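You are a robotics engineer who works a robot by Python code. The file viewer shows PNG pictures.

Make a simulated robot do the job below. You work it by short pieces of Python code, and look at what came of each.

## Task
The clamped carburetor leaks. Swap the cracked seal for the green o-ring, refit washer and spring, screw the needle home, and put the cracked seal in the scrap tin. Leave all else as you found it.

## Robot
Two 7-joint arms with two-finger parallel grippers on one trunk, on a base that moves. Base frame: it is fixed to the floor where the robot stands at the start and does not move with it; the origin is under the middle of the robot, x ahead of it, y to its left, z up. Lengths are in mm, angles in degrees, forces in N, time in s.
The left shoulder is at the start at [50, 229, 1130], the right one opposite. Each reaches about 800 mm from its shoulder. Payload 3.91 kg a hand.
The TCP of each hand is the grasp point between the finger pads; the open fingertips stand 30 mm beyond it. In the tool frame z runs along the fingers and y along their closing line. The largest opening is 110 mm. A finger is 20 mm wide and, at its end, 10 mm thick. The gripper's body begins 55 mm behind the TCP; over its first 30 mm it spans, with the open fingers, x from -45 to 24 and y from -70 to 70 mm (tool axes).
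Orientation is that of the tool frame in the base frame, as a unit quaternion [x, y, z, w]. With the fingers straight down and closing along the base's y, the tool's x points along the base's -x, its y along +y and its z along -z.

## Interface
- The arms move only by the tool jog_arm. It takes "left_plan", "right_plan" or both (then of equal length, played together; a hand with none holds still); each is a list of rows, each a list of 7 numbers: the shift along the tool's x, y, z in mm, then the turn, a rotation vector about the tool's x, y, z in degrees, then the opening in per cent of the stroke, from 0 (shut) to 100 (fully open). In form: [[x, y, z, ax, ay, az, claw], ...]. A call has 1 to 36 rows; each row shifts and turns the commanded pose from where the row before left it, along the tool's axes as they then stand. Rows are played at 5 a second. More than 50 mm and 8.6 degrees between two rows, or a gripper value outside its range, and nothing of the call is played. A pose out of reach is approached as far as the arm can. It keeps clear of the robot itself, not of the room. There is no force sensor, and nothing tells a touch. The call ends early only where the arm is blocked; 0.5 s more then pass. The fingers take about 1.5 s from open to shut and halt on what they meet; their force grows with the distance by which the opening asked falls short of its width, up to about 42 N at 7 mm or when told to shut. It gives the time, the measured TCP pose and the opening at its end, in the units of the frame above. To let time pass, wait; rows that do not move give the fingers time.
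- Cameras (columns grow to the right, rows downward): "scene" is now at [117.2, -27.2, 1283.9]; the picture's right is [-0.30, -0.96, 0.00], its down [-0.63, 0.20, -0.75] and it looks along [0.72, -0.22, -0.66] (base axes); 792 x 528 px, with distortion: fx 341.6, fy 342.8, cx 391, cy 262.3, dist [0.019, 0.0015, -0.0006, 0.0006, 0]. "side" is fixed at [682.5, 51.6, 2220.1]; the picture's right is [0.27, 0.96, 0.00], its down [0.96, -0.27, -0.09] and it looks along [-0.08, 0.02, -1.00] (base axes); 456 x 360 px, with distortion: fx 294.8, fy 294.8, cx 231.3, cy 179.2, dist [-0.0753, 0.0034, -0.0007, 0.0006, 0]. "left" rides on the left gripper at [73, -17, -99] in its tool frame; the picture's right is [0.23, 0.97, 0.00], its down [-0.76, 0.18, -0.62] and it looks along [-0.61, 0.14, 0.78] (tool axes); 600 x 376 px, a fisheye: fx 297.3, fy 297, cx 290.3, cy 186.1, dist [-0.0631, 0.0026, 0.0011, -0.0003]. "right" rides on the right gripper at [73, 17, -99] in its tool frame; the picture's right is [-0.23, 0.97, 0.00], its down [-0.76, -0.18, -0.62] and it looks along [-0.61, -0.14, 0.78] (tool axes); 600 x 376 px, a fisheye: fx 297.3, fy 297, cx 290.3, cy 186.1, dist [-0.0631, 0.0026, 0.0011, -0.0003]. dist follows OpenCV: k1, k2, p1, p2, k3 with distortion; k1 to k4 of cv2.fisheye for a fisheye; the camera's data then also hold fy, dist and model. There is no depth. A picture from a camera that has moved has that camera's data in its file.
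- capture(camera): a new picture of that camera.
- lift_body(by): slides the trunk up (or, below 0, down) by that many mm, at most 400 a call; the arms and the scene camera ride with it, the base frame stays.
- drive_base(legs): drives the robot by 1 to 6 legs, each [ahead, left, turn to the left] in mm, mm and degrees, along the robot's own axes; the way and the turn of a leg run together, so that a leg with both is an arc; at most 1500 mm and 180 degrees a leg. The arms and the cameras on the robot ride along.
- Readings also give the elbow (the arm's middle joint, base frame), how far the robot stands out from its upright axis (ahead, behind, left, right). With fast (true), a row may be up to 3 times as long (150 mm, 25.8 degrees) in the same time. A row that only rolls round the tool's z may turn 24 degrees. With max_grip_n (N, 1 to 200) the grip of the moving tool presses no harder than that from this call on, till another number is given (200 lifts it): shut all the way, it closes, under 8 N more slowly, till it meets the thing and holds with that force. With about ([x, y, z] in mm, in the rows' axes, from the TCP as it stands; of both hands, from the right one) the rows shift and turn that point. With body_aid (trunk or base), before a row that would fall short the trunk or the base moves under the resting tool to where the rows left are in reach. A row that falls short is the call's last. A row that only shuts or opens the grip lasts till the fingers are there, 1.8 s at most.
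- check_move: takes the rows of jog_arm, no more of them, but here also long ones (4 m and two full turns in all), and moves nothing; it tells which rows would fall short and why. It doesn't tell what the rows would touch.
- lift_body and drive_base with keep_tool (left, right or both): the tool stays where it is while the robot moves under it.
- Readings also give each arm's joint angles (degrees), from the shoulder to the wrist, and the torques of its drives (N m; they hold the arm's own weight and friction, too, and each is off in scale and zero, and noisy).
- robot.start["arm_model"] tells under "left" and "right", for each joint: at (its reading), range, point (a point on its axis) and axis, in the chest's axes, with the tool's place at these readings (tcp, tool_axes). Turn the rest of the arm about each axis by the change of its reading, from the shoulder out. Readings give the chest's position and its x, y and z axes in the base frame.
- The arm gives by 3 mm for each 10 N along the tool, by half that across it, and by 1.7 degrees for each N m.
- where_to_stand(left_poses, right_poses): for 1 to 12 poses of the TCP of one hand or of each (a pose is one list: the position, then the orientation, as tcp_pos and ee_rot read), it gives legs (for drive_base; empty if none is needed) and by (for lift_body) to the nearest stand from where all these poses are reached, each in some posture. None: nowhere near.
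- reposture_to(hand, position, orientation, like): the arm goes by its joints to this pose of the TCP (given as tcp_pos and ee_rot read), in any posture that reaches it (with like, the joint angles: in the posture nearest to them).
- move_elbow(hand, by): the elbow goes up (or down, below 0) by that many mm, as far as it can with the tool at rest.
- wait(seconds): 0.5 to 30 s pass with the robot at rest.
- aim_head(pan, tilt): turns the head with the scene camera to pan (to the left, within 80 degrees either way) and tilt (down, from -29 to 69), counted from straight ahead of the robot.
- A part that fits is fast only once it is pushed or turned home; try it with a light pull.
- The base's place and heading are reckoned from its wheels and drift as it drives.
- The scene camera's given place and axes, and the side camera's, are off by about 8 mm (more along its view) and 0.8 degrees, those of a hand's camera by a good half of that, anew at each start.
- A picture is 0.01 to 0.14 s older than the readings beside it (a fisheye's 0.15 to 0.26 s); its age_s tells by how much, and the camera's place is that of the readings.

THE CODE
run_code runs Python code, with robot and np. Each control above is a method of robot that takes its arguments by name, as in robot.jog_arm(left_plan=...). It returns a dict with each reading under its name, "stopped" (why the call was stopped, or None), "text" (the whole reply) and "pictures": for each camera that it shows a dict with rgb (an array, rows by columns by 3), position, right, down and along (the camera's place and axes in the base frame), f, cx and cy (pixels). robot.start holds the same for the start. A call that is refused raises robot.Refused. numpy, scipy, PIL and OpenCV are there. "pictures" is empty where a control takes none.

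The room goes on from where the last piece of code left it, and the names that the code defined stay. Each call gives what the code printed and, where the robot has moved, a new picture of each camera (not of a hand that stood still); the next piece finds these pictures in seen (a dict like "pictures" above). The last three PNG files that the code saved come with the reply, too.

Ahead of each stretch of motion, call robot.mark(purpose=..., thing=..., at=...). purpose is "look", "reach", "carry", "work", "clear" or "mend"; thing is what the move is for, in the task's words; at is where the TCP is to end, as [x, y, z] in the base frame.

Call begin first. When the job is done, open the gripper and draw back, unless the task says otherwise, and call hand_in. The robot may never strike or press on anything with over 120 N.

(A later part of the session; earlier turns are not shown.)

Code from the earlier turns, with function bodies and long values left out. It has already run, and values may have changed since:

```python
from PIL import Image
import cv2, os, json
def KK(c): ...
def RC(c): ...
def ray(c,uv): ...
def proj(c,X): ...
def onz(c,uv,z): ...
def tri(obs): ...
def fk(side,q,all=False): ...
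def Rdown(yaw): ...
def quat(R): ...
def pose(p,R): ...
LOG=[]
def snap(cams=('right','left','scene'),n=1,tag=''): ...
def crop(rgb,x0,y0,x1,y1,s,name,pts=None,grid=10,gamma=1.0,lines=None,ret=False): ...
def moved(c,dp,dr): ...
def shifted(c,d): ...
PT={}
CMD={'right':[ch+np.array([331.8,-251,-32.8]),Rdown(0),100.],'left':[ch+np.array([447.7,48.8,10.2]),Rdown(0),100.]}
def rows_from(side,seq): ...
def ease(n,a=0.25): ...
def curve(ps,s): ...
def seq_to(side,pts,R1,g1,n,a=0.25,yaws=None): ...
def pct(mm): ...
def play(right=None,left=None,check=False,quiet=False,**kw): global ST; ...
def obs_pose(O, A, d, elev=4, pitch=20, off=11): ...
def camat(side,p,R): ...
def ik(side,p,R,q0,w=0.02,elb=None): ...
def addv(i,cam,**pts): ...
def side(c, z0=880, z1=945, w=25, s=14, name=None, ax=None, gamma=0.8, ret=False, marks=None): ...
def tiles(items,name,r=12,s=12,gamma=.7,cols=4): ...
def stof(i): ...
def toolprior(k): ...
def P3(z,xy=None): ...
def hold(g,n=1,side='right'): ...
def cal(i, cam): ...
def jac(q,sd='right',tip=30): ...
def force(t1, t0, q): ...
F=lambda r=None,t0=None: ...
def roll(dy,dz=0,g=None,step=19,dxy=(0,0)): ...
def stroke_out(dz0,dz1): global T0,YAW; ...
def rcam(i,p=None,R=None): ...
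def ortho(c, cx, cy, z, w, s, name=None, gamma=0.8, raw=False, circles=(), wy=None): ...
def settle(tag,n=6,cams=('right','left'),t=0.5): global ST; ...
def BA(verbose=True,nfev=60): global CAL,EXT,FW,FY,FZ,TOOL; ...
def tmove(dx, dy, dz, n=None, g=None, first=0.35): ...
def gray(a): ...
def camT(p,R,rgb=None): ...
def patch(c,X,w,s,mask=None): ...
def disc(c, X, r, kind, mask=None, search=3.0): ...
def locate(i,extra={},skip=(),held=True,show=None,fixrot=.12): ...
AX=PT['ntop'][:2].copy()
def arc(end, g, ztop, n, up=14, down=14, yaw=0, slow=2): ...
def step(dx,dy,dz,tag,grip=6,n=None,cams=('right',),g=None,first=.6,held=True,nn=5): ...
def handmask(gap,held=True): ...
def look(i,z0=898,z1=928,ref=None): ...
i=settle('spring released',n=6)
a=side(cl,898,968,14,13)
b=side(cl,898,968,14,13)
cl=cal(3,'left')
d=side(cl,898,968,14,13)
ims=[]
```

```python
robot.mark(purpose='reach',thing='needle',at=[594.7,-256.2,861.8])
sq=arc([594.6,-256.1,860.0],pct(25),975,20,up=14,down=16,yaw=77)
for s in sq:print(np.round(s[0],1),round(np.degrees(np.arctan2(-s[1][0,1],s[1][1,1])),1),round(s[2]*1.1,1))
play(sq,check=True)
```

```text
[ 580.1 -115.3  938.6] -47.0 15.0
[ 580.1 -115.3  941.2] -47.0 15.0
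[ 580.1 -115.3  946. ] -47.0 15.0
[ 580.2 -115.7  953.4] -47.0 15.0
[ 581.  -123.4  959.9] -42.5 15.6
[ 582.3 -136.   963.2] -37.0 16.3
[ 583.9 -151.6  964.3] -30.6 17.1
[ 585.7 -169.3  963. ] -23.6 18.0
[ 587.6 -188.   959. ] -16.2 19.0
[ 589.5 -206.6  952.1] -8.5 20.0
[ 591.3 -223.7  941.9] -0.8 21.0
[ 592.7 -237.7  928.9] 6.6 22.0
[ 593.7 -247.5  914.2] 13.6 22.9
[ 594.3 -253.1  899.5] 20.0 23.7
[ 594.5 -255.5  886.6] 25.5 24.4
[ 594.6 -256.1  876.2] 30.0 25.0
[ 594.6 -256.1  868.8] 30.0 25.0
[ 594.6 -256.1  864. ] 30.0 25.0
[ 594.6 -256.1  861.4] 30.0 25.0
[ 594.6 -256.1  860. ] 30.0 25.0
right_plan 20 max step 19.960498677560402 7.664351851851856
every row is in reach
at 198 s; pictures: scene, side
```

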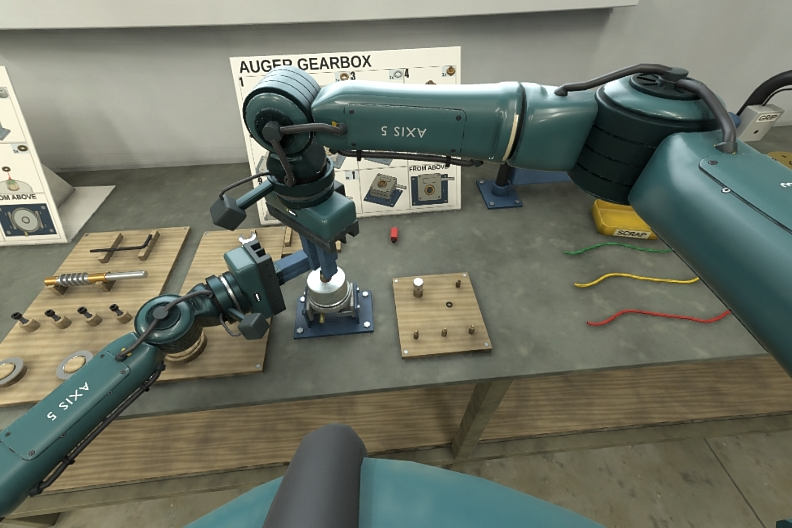

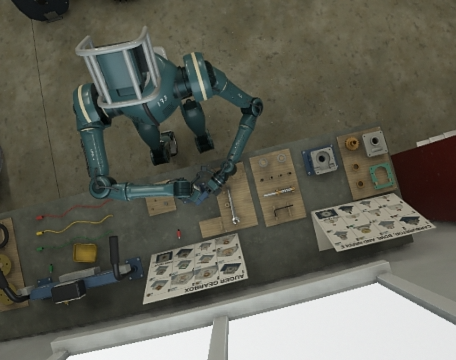

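```python
sq=arc([594.6,-256.1,860.0],pct(25),984,20,up=19,down=16,yaw=77)
r=play(sq,max_grip_n=8);YAW=30
i=settle('around needle',n=5,cams=('right',));print(F());c=locate(i,held=False,show='b.png')
p,R=c['tool'];print('holder axis in tool',R.T@(PT['hold']-p),'head top',R.T@(np.array([594.2,-255.2,842.5])-p))
a=ortho(c,594.77,-256.36,842.5,18,20,circles=[(594.77,-256.36,842.5,7.5),(594.77,-256.36,824.65,7.5)],name='a.png')
```

```text
right cmd [ 594.6 -256.1  860. ] read-cmd [-1.1 -0.3  1.7] rot [0.19 0.17 0.13] gap 24.2 q [80.8, 29.4, -91.9, 95.1, -98.4, 84.3, -143.9] tau [13.94, 0.3, 5.48, 1.47, 0.02, 0.06, -0.04]
t 202.1 stopped None chest [130.6, -157.5, 1129.7]
snap 79 around needle
  tau [14.48, 0.09, 5.29, 1.83, 0.02, 0.12, 0.03] gap 24.2 read-cmd [-1.  -0.4  1.8]
[-0.2  -0.03 -0.45  0.  ]
view 79 tip [ 593.58 -256.9   832.37] tilt [-0.15  0.16] tip-cmd [-1.02 -0.8   2.37] {'sFR': 0.3, 'bNR': 0.15, 'bNL': 0.18, 'seal': 0.23, 'bFR': 0.09}
holder axis in tool [-1.31 -0.16 37.72] head top [-1.38  1.2  19.87]
at 203 s; pictures: scene, right, side, b.png, a.png
```

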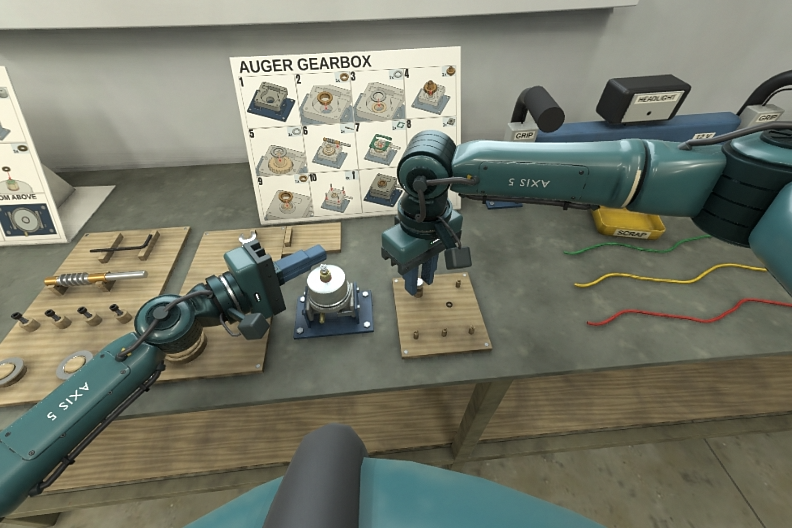

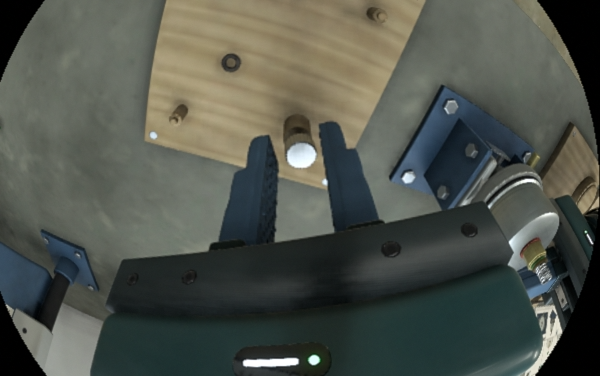

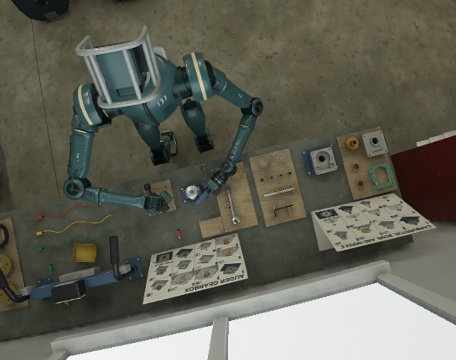

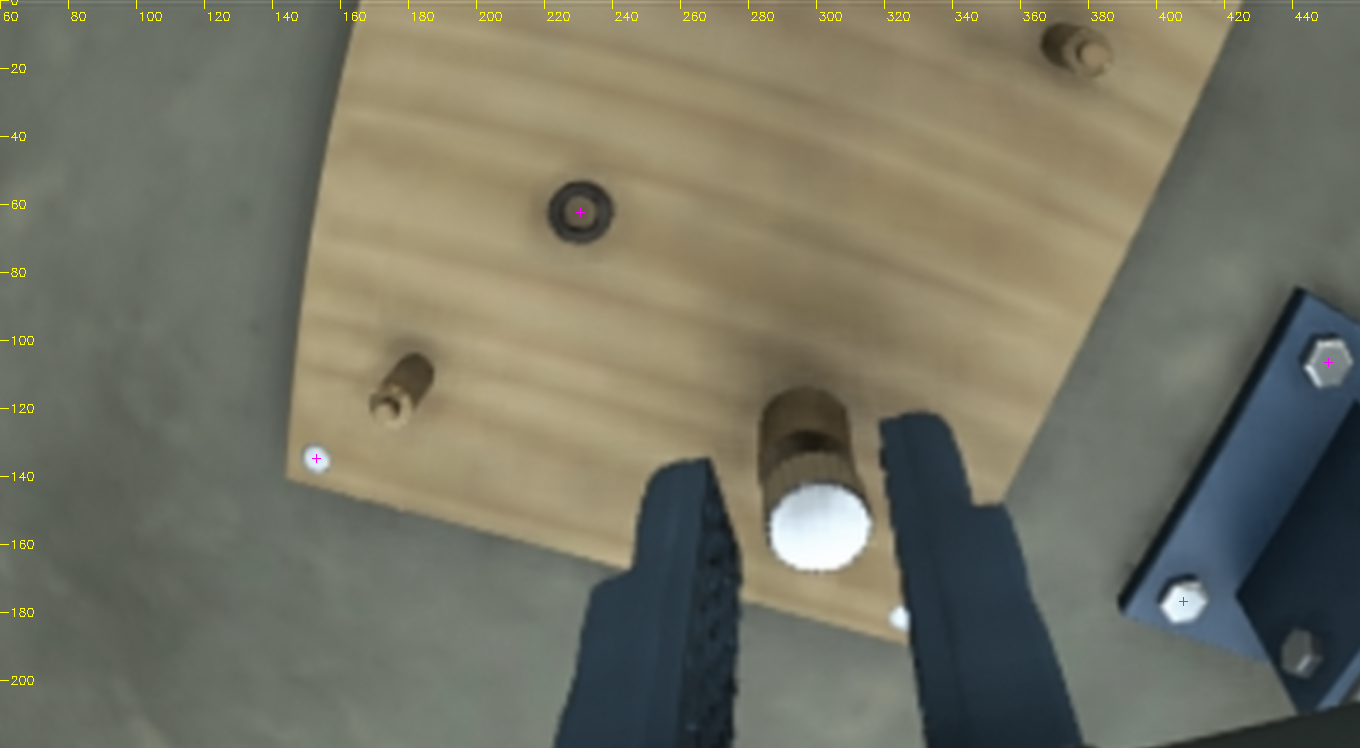

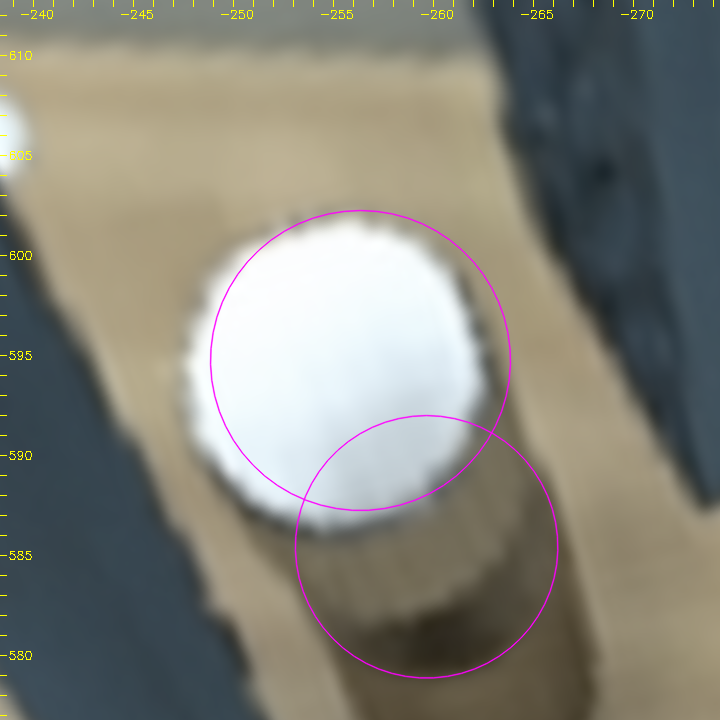

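```python
i,c=step(-0.5,0.1,0.6,'around needle b',grip=8,n=2,g=pct(21),held=False)
p,R=c['tool'];print('holder axis in tool',R.T@(PT['hold']-p),'head top',R.T@(np.array([594.1,-255.1,842.5])-p))
```

```text
t 203.5 stopped None chest [130.6, -157.5, 1129.7]
snap 80 around needle b
  tau [14.09, 0.69, 5.45, 1.68, 0.03, 0.11, 0.04] gap 21.5 read-cmd [-0.68  1.26  3.6 ]
  F [-0.18 -0.04 -0.45 -0.01]
view 80 tip [ 593.76 -255.95  832.49] tilt [-0.17  0.13] tip-cmd [-1.23 -0.19  3.09] {'sFR': 0.26, 'bNR': 0.19, 'bNL': 0.19, 'seal': 0.24, 'bFR': 0.16}
holder axis in tool [-0.68 -0.89 37.84] head top [-0.71  0.6  19.99]
at 204 s; pictures: scene, right, side
```

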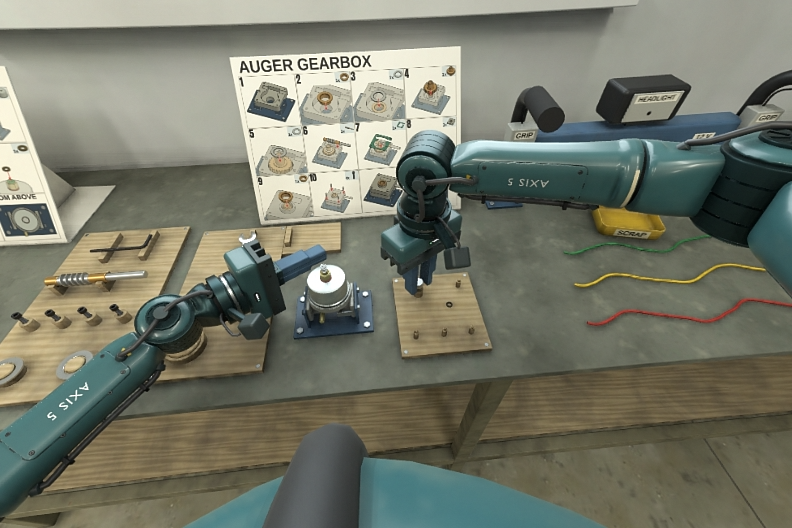

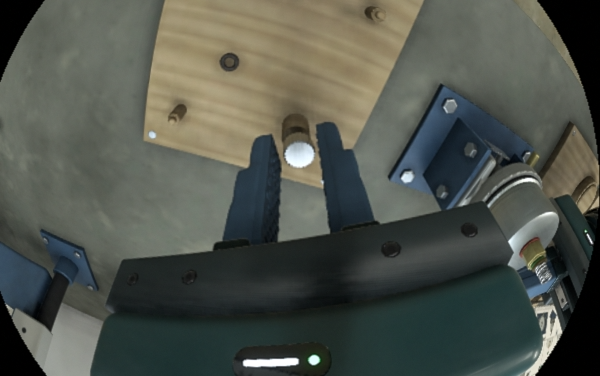

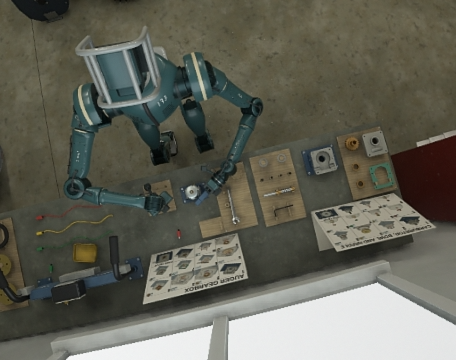

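```python
r=play(hold(0,1),max_grip_n=20,quiet=True)
i=settle('needle regripped',n=5,cams=('right',));print(F());c=locate(i)
p,R=c['tool'];print('holder axis in tool',R.T@(PT['hold']-p))
a=crop(LOG[i]['right']['rgb'],265,105,335,180,9,None,pts=[(297.5,152.5),(297.2,143.5)])
b=crop(LOG[19]['right']['rgb'],265,105,335,180,9,None,pts=[(297.5,152.5),(297.2,143.5)])
Image.fromarray(np.hstack([a,b])).save('a.png')
sq=arc([580.4,-115.6,975.5],0,1006,22,up=27,down=12,yaw=25)
for s in sq:print(np.round(s[0],1),round(np.degrees(np.arctan2(-s[1][0,1],s[1][1,1])),1))
```

```text
t 205.1 stopped None chest [130.7, -157.5, 1129.7]
snap 81 needle regripped
  tau [14.28, 0.27, 5.38, 1.79, 0.05, 0.1, 0.01] gap 14.8 read-cmd [-0.48  0.96  3.6 ]
[-0.28  0.08 -0.43  0.02]
view 81 tip [ 593.95 -256.17  832.51] tilt [-0.13  0.06] tip-cmd [-1.03 -0.41  3.11] {'sFR': 0.22, 'bNR': 0.23, 'bNL': 0.23, 'seal': 0.23, 'bFR': 0.12}
holder axis in tool [-0.62 -0.59 37.86]
[ 595.  -255.8  860.7] 30.0
[ 595.  -255.8  863.1] 30.0
[ 595.  -255.8  867.3] 30.0
[ 595.  -255.8  873.9] 30.0
[ 595.  -255.8  883. ] 30.7
[ 595.  -255.5  894.8] 32.2
[ 594.8 -253.9  908.9] 34.0
[ 594.4 -250.1  924.8] 35.9
[ 593.7 -243.   941.5] 38.0
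[ 592.5 -232.1  957.4] 40.2
[ 591.  -217.8  971.2] 42.5
[ 589.3 -201.1  982. ] 44.8
[ 587.5 -183.4  989.5] 47.0
[ 585.6 -166.   994.1] 49.1
[ 584.  -149.8  996.2] 51.0
[ 582.5 -135.7  996.2] 52.8
[ 581.3 -124.2  994.2] 54.3
[ 580.5 -116.4  989.8] 55.0
[ 580.4 -115.6  983.4] 55.0
[ 580.4 -115.6  979.2] 55.0
[ 580.4 -115.6  976.8] 55.0
[ 580.4 -115.6  975.5] 55.0
at 206 s; pictures: scene, right, side, a.png
```

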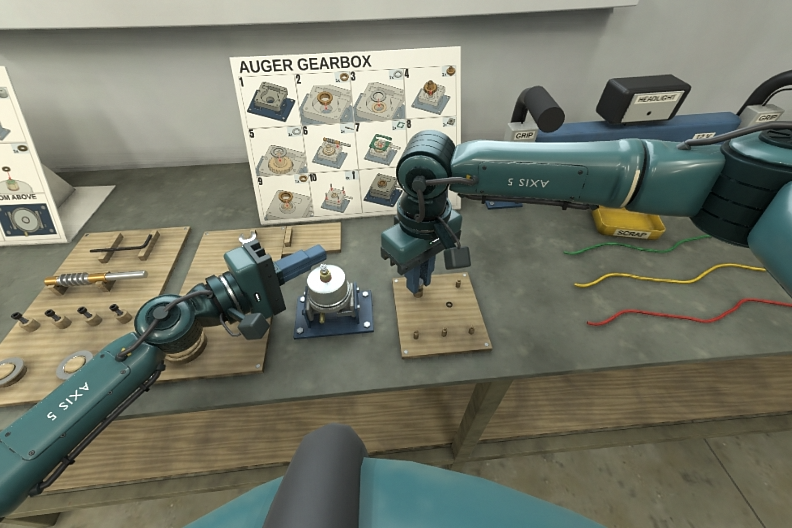

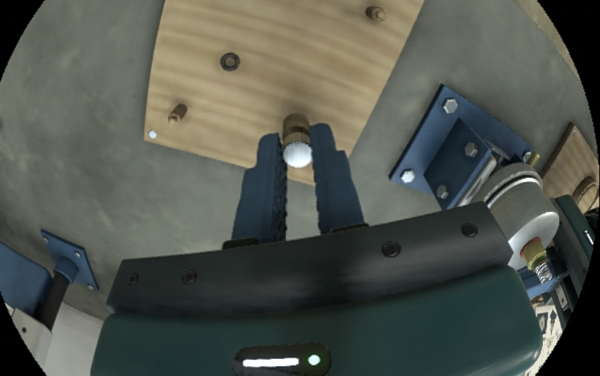

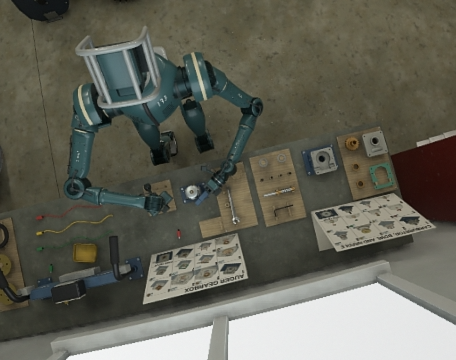

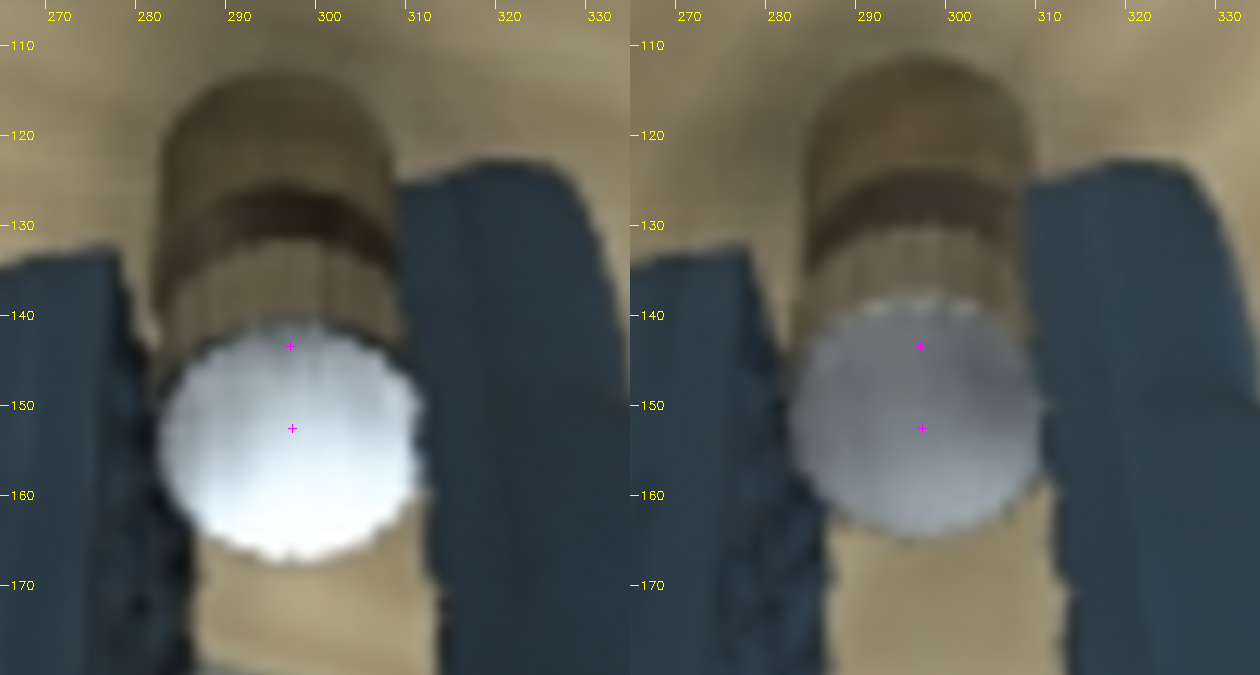

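```python
robot.mark(purpose='carry',thing='needle',at=[580.3,-115.8,954])
play(sq,check=True)
r=play(sq,max_grip_n=20);YAW=55
i=settle('needle over spring',n=6);print(F());c=locate(i)
p,R=c['tool'];print('axis in tool',R.T@(np.r_[AX,918]-p))
cl=cal(i,'left');a=side(cl,900,960,14,15)
b=crop(LOG[i]['right']['rgb'],270,95,330,170,12,None,pts=[(297.5,152.5),(297.2,143.5),(296.3,121.8)])
Image.fromarray(np.hstack([a,b])).save('a.png')
```

```text
right_plan 22 max step 19.930266153754324 2.264031499568697
every row is in reach
right cmd [ 580.4 -115.6  975.5] read-cmd [ 0.8 -0.2  2.4] rot [ 0.21 -0.15 -0.08] gap 14.8 q [92.6, 6.7, -86.3, 82.7, -88.0, 94.1, -158.8] tau [14.52, 0.02, 5.39, 0.68, 0.01, 0.05, -0.03]
t 210.4 stopped None chest [130.7, -157.3, 1128.3]
snap 82 needle over spring
  tau [14.97, 0.06, 5.41, 0.76, 0.01, 0.12, 0.02] gap 14.8 read-cmd [ 0.7 -0.1  2.4]
[ 0.01 -0.14 -0.04 -0.  ]
view 82 tip [ 581.05 -116.96  947.61] tilt [0.12 0.17] tip-cmd [ 0.65 -1.36  2.11] {'sFL': 0.04, 'bNR': 0.17, 'bNL': 0.2, 'bFR': 0.15}
axis in tool [-0.42  1.3  59.61]
left shift px [ 0.27 -0.4 ] cc 0.976
at 211 s; pictures: scene, right, side, a.png
```

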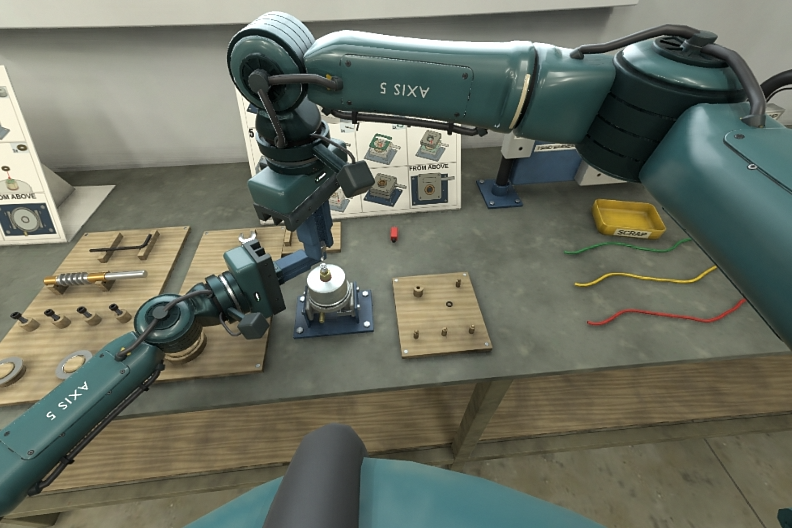

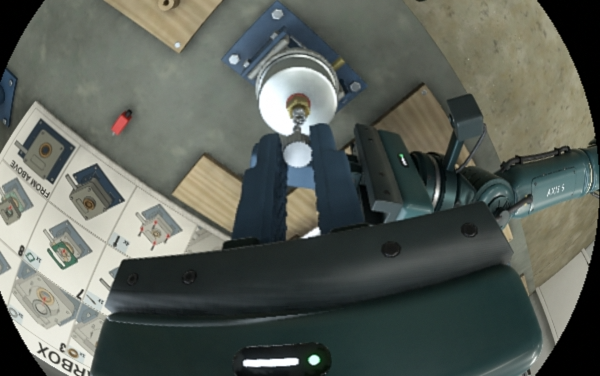

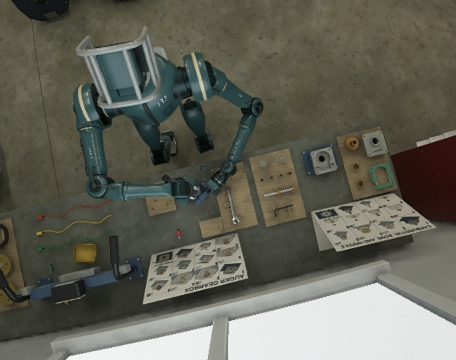

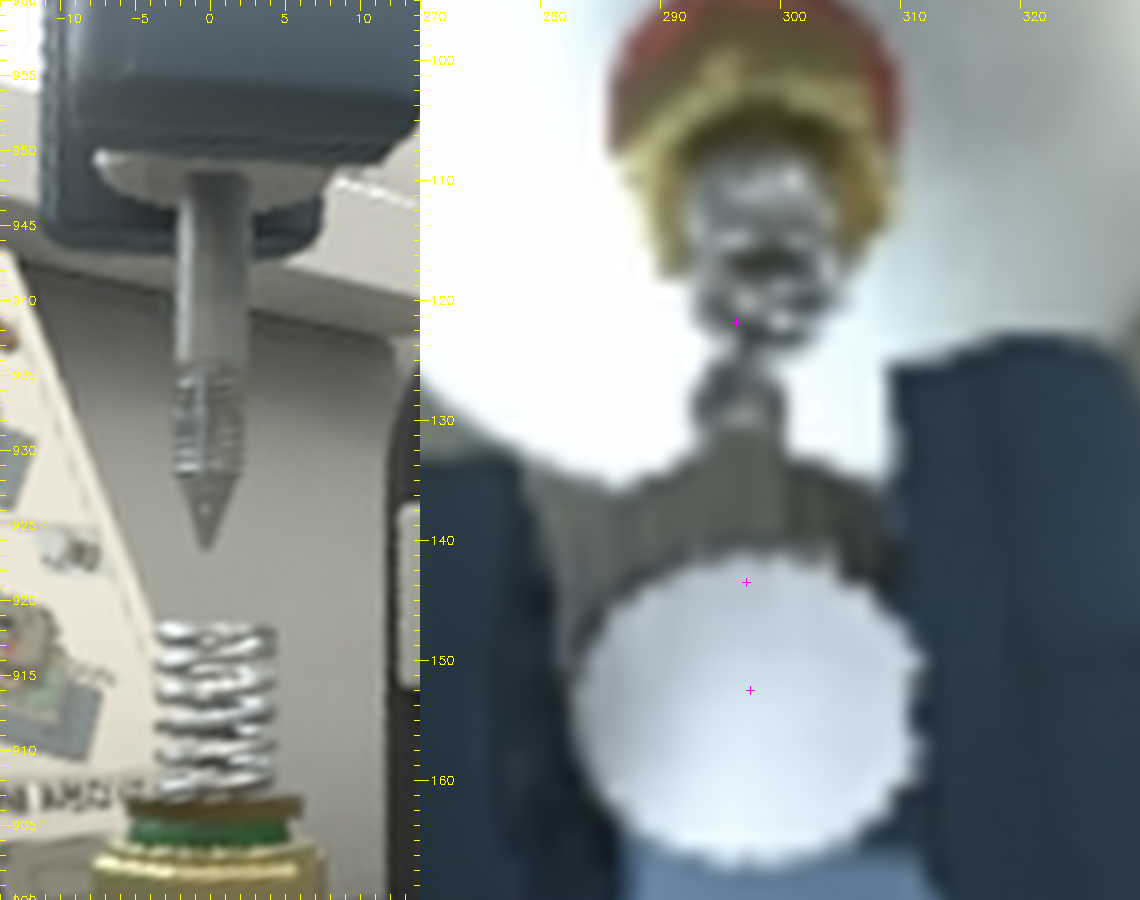

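```python
def lookn(i,z0=898,z1=958):
    c=LOG[i].get('cam') or locate(i)
    p,R=c['tool'];print('axis in tool',R.T@(np.r_[AX,912]-p))
    cl=cal(i,'left');a=side(cl,z0,z1,14,900/(z1-z0))
    b=crop(LOG[i]['right']['rgb'],270,95,330,170,12,None,pts=[(297.5,152.5),(297.2,143.5),(296.3,121.8)])
    h=min(a.shape[0],b.shape[0]);Image.fromarray(np.hstack([a[:h],b[:h]])).save('a.png')
i,c=step(0.1,0.5,7.3,'needle point in spring',grip=20,n=5,cams=('right','left'),nn=6,first=.5)
lookn(i,898,948)
```

```text
t 212.2 stopped None chest [130.7, -157.3, 1128.3]
snap 83 needle point in spring
  tau [14.97, 0.2, 5.45, 0.78, 0.01, 0.12, 0.03] gap 14.8 read-cmd [ 0.27 -1.1   2.2 ]
  F [ 0.01 -0.15  0.05 -0.01]
view 83 tip [ 580.04 -116.73  941.31] tilt [0.1  0.22] tip-cmd [ 0.11 -1.33  3.11] {'sFL': 0.04, 'bNR': 0.06, 'bNL': 0.18, 'bFR': 0.25}
axis in tool [-0.79  0.32 59.32]
left shift px [ 0.24 -0.49] cc 0.976
at 213 s; pictures: scene, right, side, a.png
```

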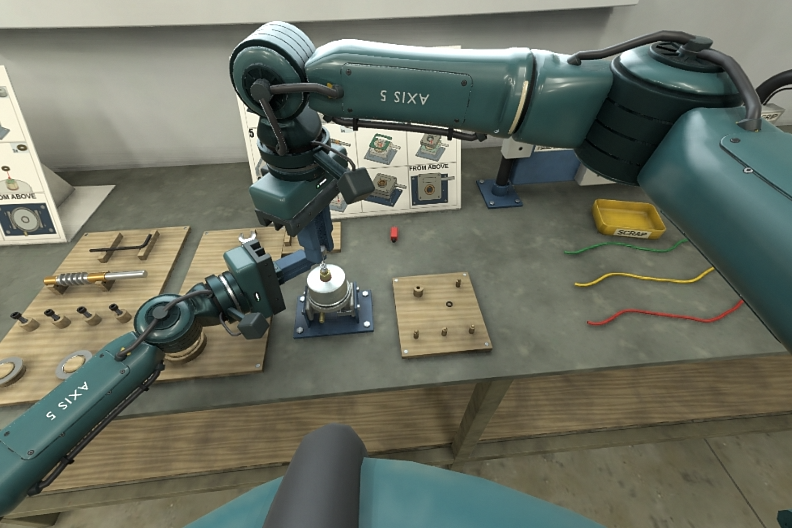

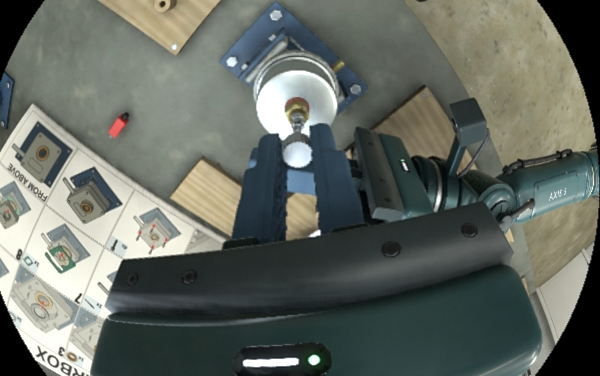

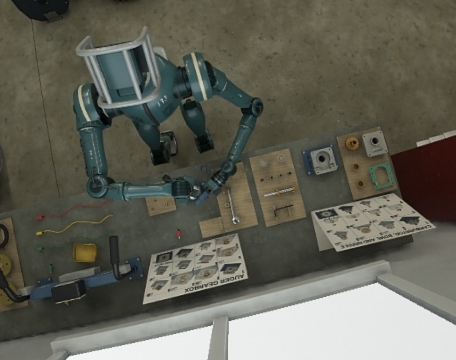

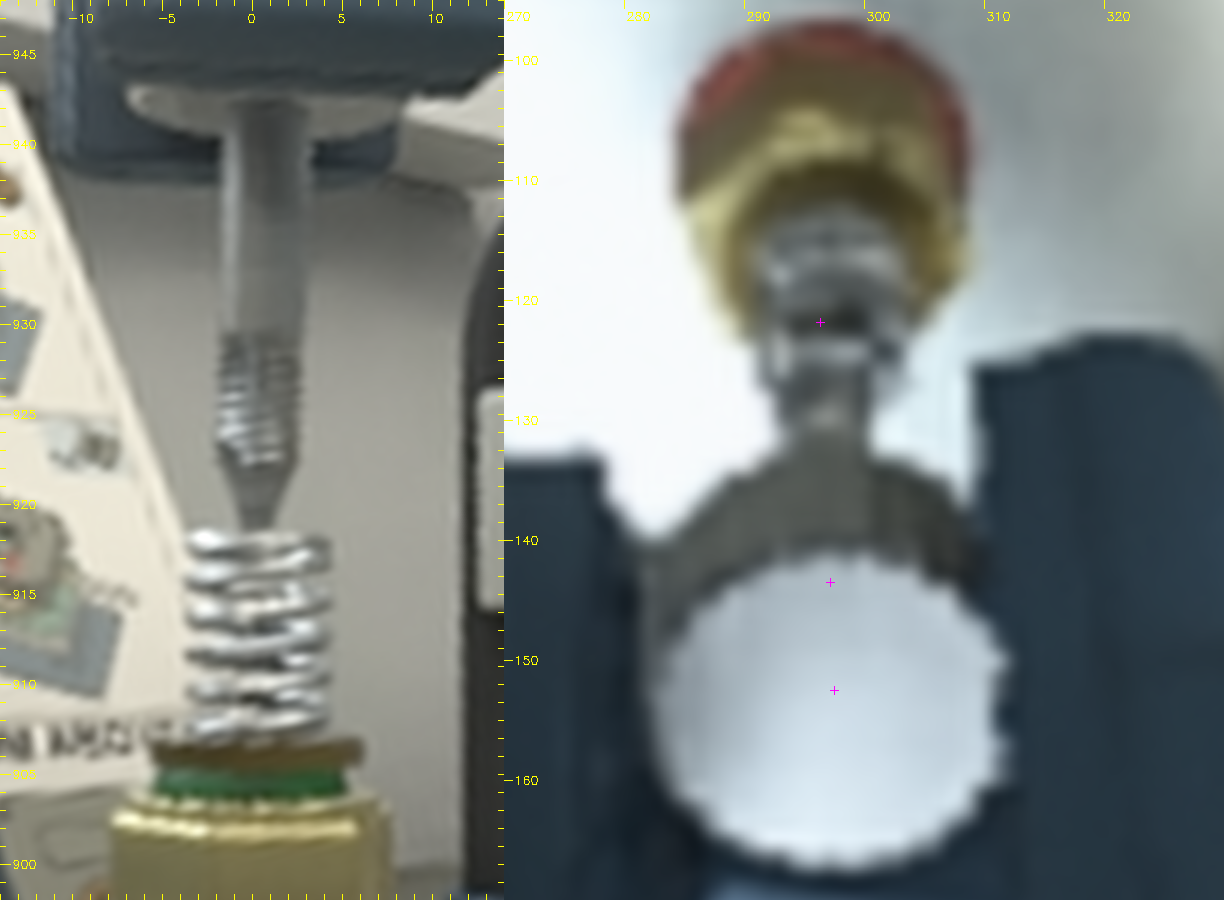

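```python
i,c=step(-0.25,0.15,11.0,'needle through spring',grip=20,n=8,cams=('right','left'),nn=6,first=.8)
lookn(i,898,938)
```

```text
t 214.5 stopped None chest [130.7, -157.3, 1128.3]
snap 84 needle through spring
  tau [15.11, 0.58, 5.58, 0.94, 0.03, 0.13, 0.02] gap 14.8 read-cmd [-0.35 -1.2   3.8 ]
  F [-0.07 -0.21  0.49 -0.  ]
view 84 tip [ 580.06 -116.14  930.32] tilt [0.11 0.21] tip-cmd [ 0.11 -1.03  3.12] {'sFL': 0.19, 'bNR': 0.06, 'bNL': 0.17, 'bFR': 0.17}
axis in tool [-0.34  0.01 48.32]
left shift px [ 0.22 -0.47] cc 0.978
at 215 s; pictures: scene, right, side, a.png
```

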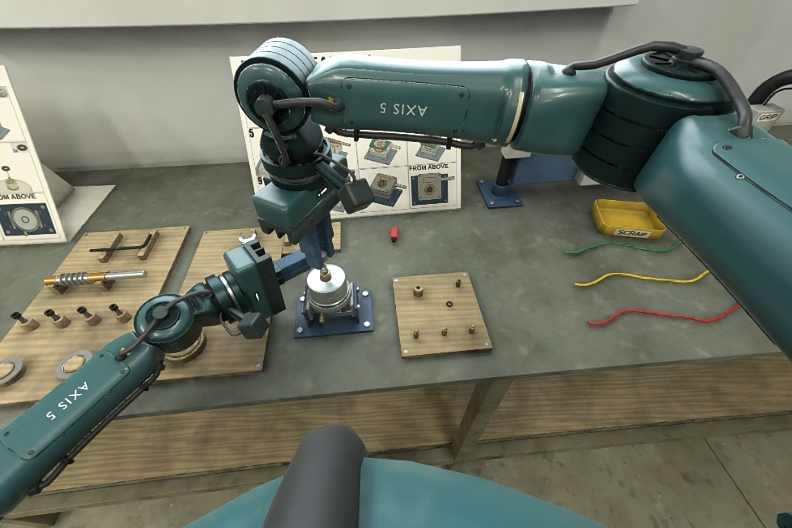

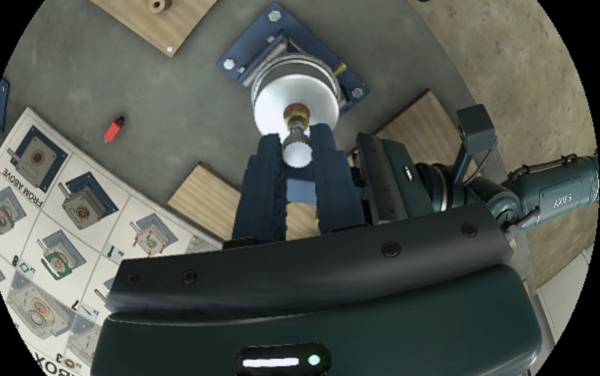

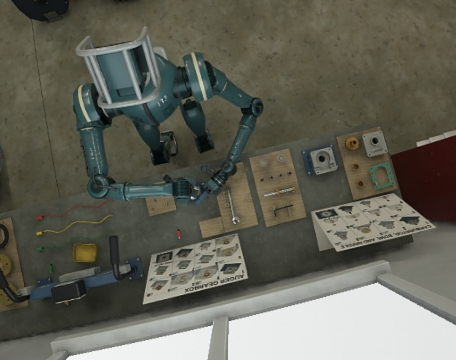

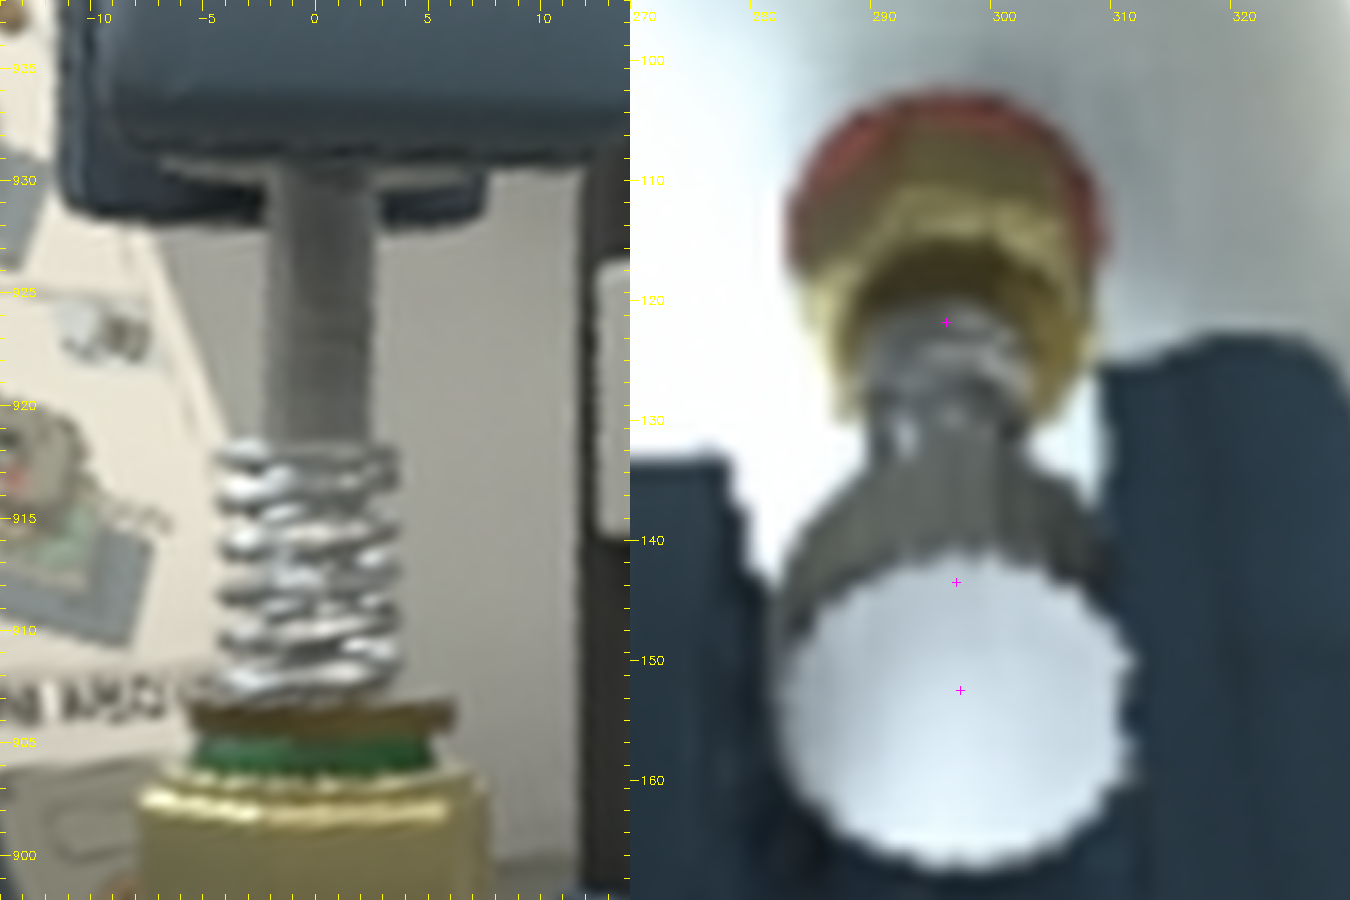

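```python
i,c=step(0.05,0.0,7.8,'needle at thread',grip=20,n=7,cams=('right','left'),nn=6,first=.8)
lookn(i,898,934)
```

```text
t 216.6 stopped None chest [131.0, -157.2, 1128.3]
snap 85 needle at thread
  tau [14.35, -0.37, 5.37, 1.73, 0.57, 0.27, 0.0] gap 14.7 read-cmd [ 0.08 -1.95  1.7 ]
  F [-2.63 -0.23 -0.01  0.02]
view 85 tip [ 580.09 -115.97  921.39] tilt [0.22 0.12] tip-cmd [ 0.17 -0.83  1.99] {'sFL': 0.11, 'bNR': 0.15, 'bNL': 0.2, 'bFR': 0.2}
axis in tool [-0.23 -0.03 39.39]
left shift px [ 0.31 -0.77] cc 0.968
at 217 s; pictures: scene, right, side, a.png
```

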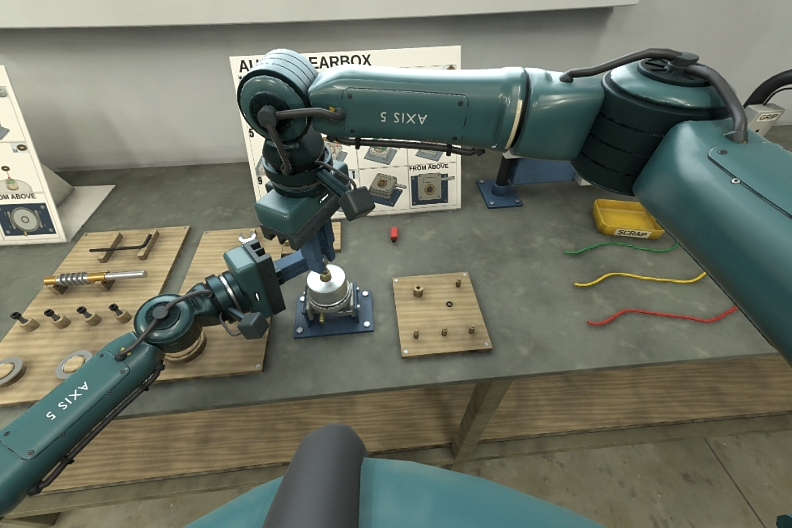

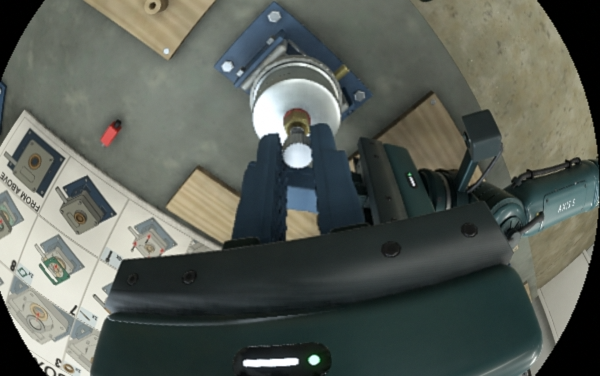

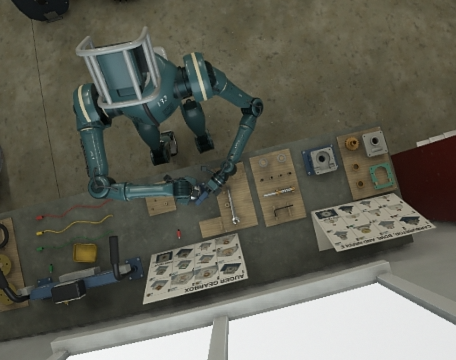

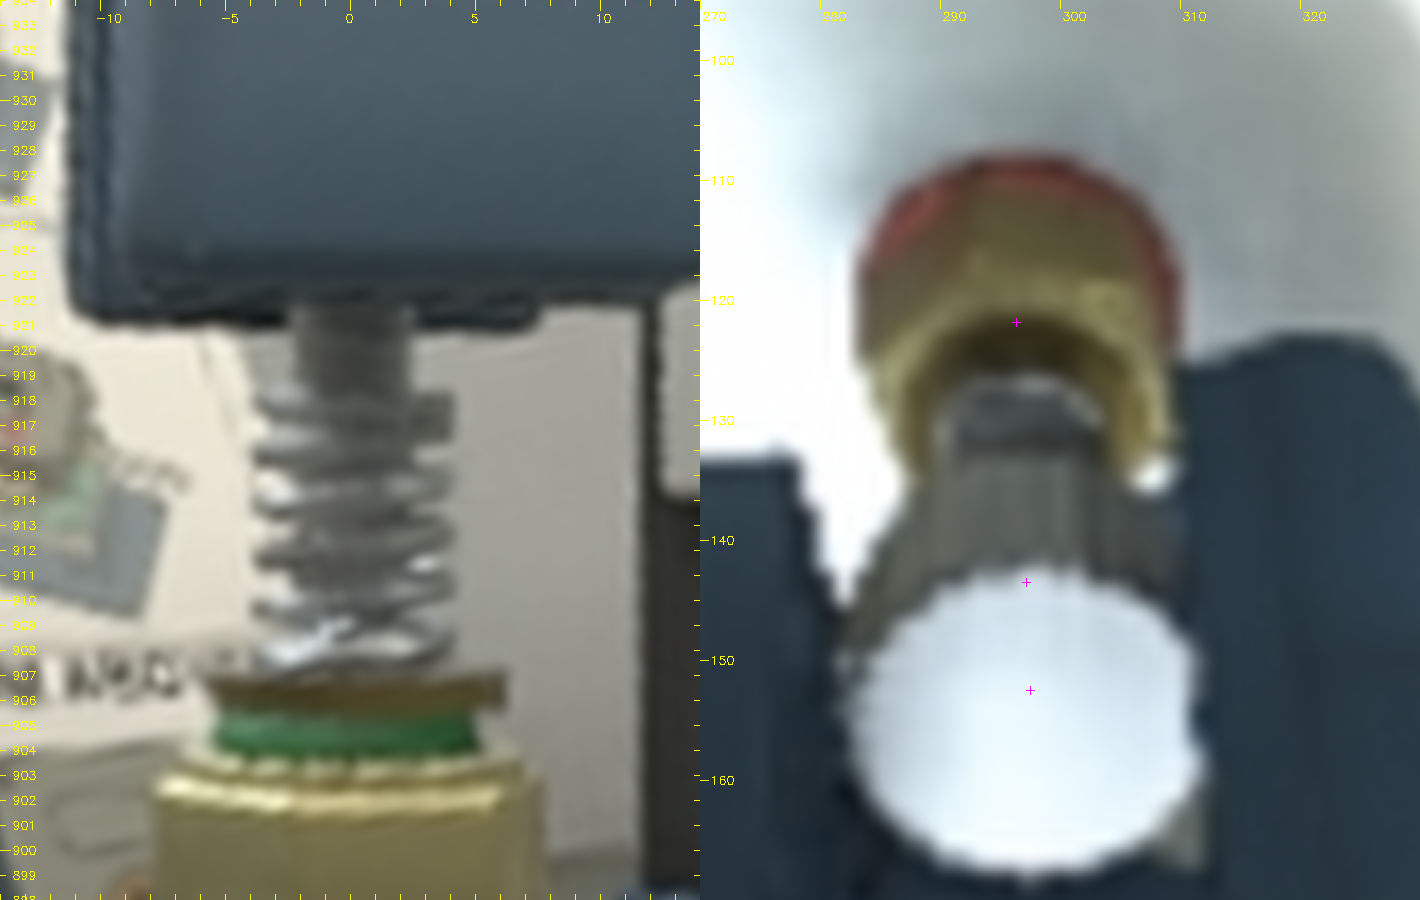

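```python
robot.mark(purpose='work',thing='needle',at=[580.3,-115.8,950.6])
print(CMD['right'][0])
sq=roll(-320,dz=-1.6,step=20,dxy=(0.55,0.05))
r=play(sq,max_grip_n=30);YAW-=320;print(F())
i=settle('screw 320',n=6);print(F());c=locate(i)
lookn(i,898,934)
```

```text
[ 579.92 -115.15  949.4 ]
right cmd [ 580.47 -115.1   947.8 ] read-cmd [-0.17 -0.4   4.2 ] rot [-0.08 -0.08  0.19] gap 14.4 q [91.1, 6.5, -89.4, 83.0, -89.2, 91.0, 161.4] tau [13.44, -0.4, 4.79, 2.22, 0.61, 0.14, 0.04]
t 220.7 stopped None chest [130.1, -157.3, 1131.2]
[-2.71  0.38 -2.28 -0.02]
snap 86 screw 320
  tau [13.09, -0.08, 4.87, 1.88, 0.58, 0.19, 0.02] gap 14.4 read-cmd [-0.17 -0.4   4.2 ]
[-2.59  0.12 -2.24 -0.  ]
view 86 tip [ 580.28 -116.36  921.1 ] tilt [ 0.12 -0.15] tip-cmd [-0.2  -1.26  3.3 ] {'bNR': 0.06, 'bFR': 0.14}
axis in tool [-0.6  -0.04 39.1 ]
left shift px [ 0.16 -0.61] cc 0.974
at 221 s; pictures: scene, right, side, a.png
```

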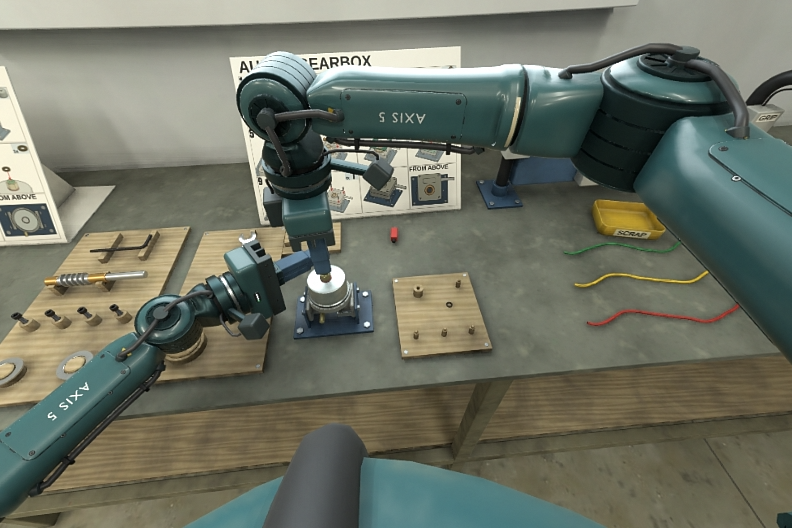

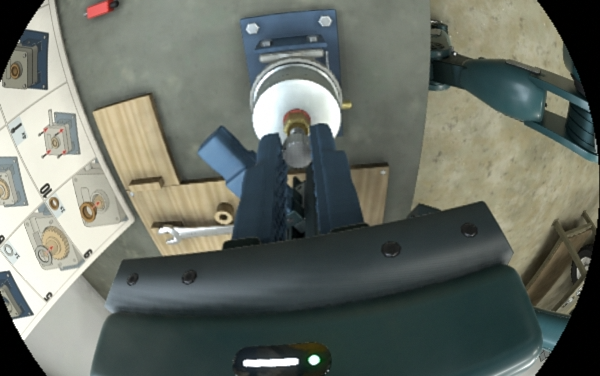

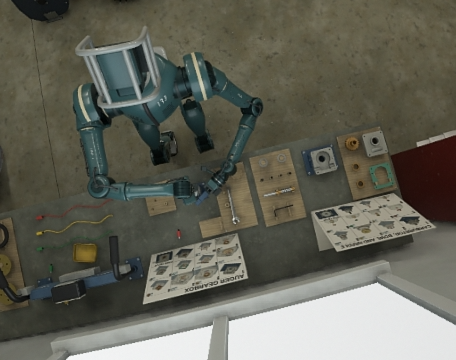

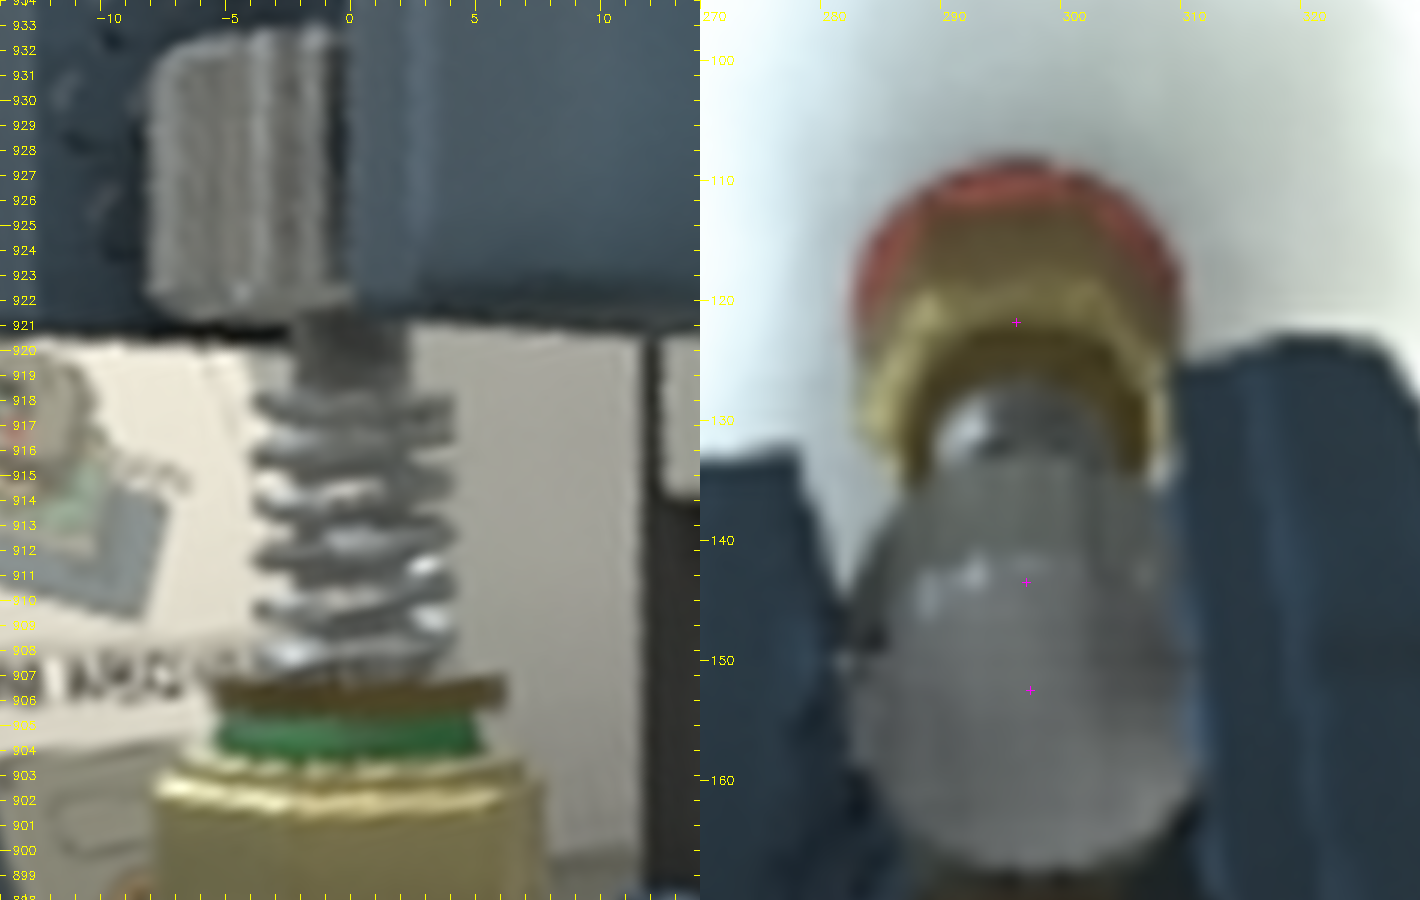

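```python
def strip(js,z0=914,z1=936,w=10,s=20,name='a.png'):
    ims=[]
    for j in js:
        o=side(cal(j,'left'),z0,z1,w,s);cv2.putText(o,str(j),(int(w*s),60),0,1,(255,0,0),2);ims.append(o)
    n=(len(ims)+1)//2
    while len(ims)<2*n:ims.append(np.zeros_like(ims[0]))
    Image.fromarray(np.vstack([np.hstack(ims[:n]),np.hstack(ims[n:])])).save(name)
strip([3,6,8,11,13,14,85,86],w=9)
```

```text
left shift px [-0.18  0.52] cc 0.981
left shift px [-0.17  0.24] cc 0.982
left shift px [ 0.79 -0.42] cc 0.976
left shift px [ 0.36 -0.6 ] cc 0.978
left shift px [ 1.18 -0.39] cc 0.976
left shift px [ 0.3  -0.36] cc 0.976
left shift px [ 0.31 -0.77] cc 0.968
left shift px [ 0.16 -0.61] cc 0.974
at 221 s; pictures: a.png
```

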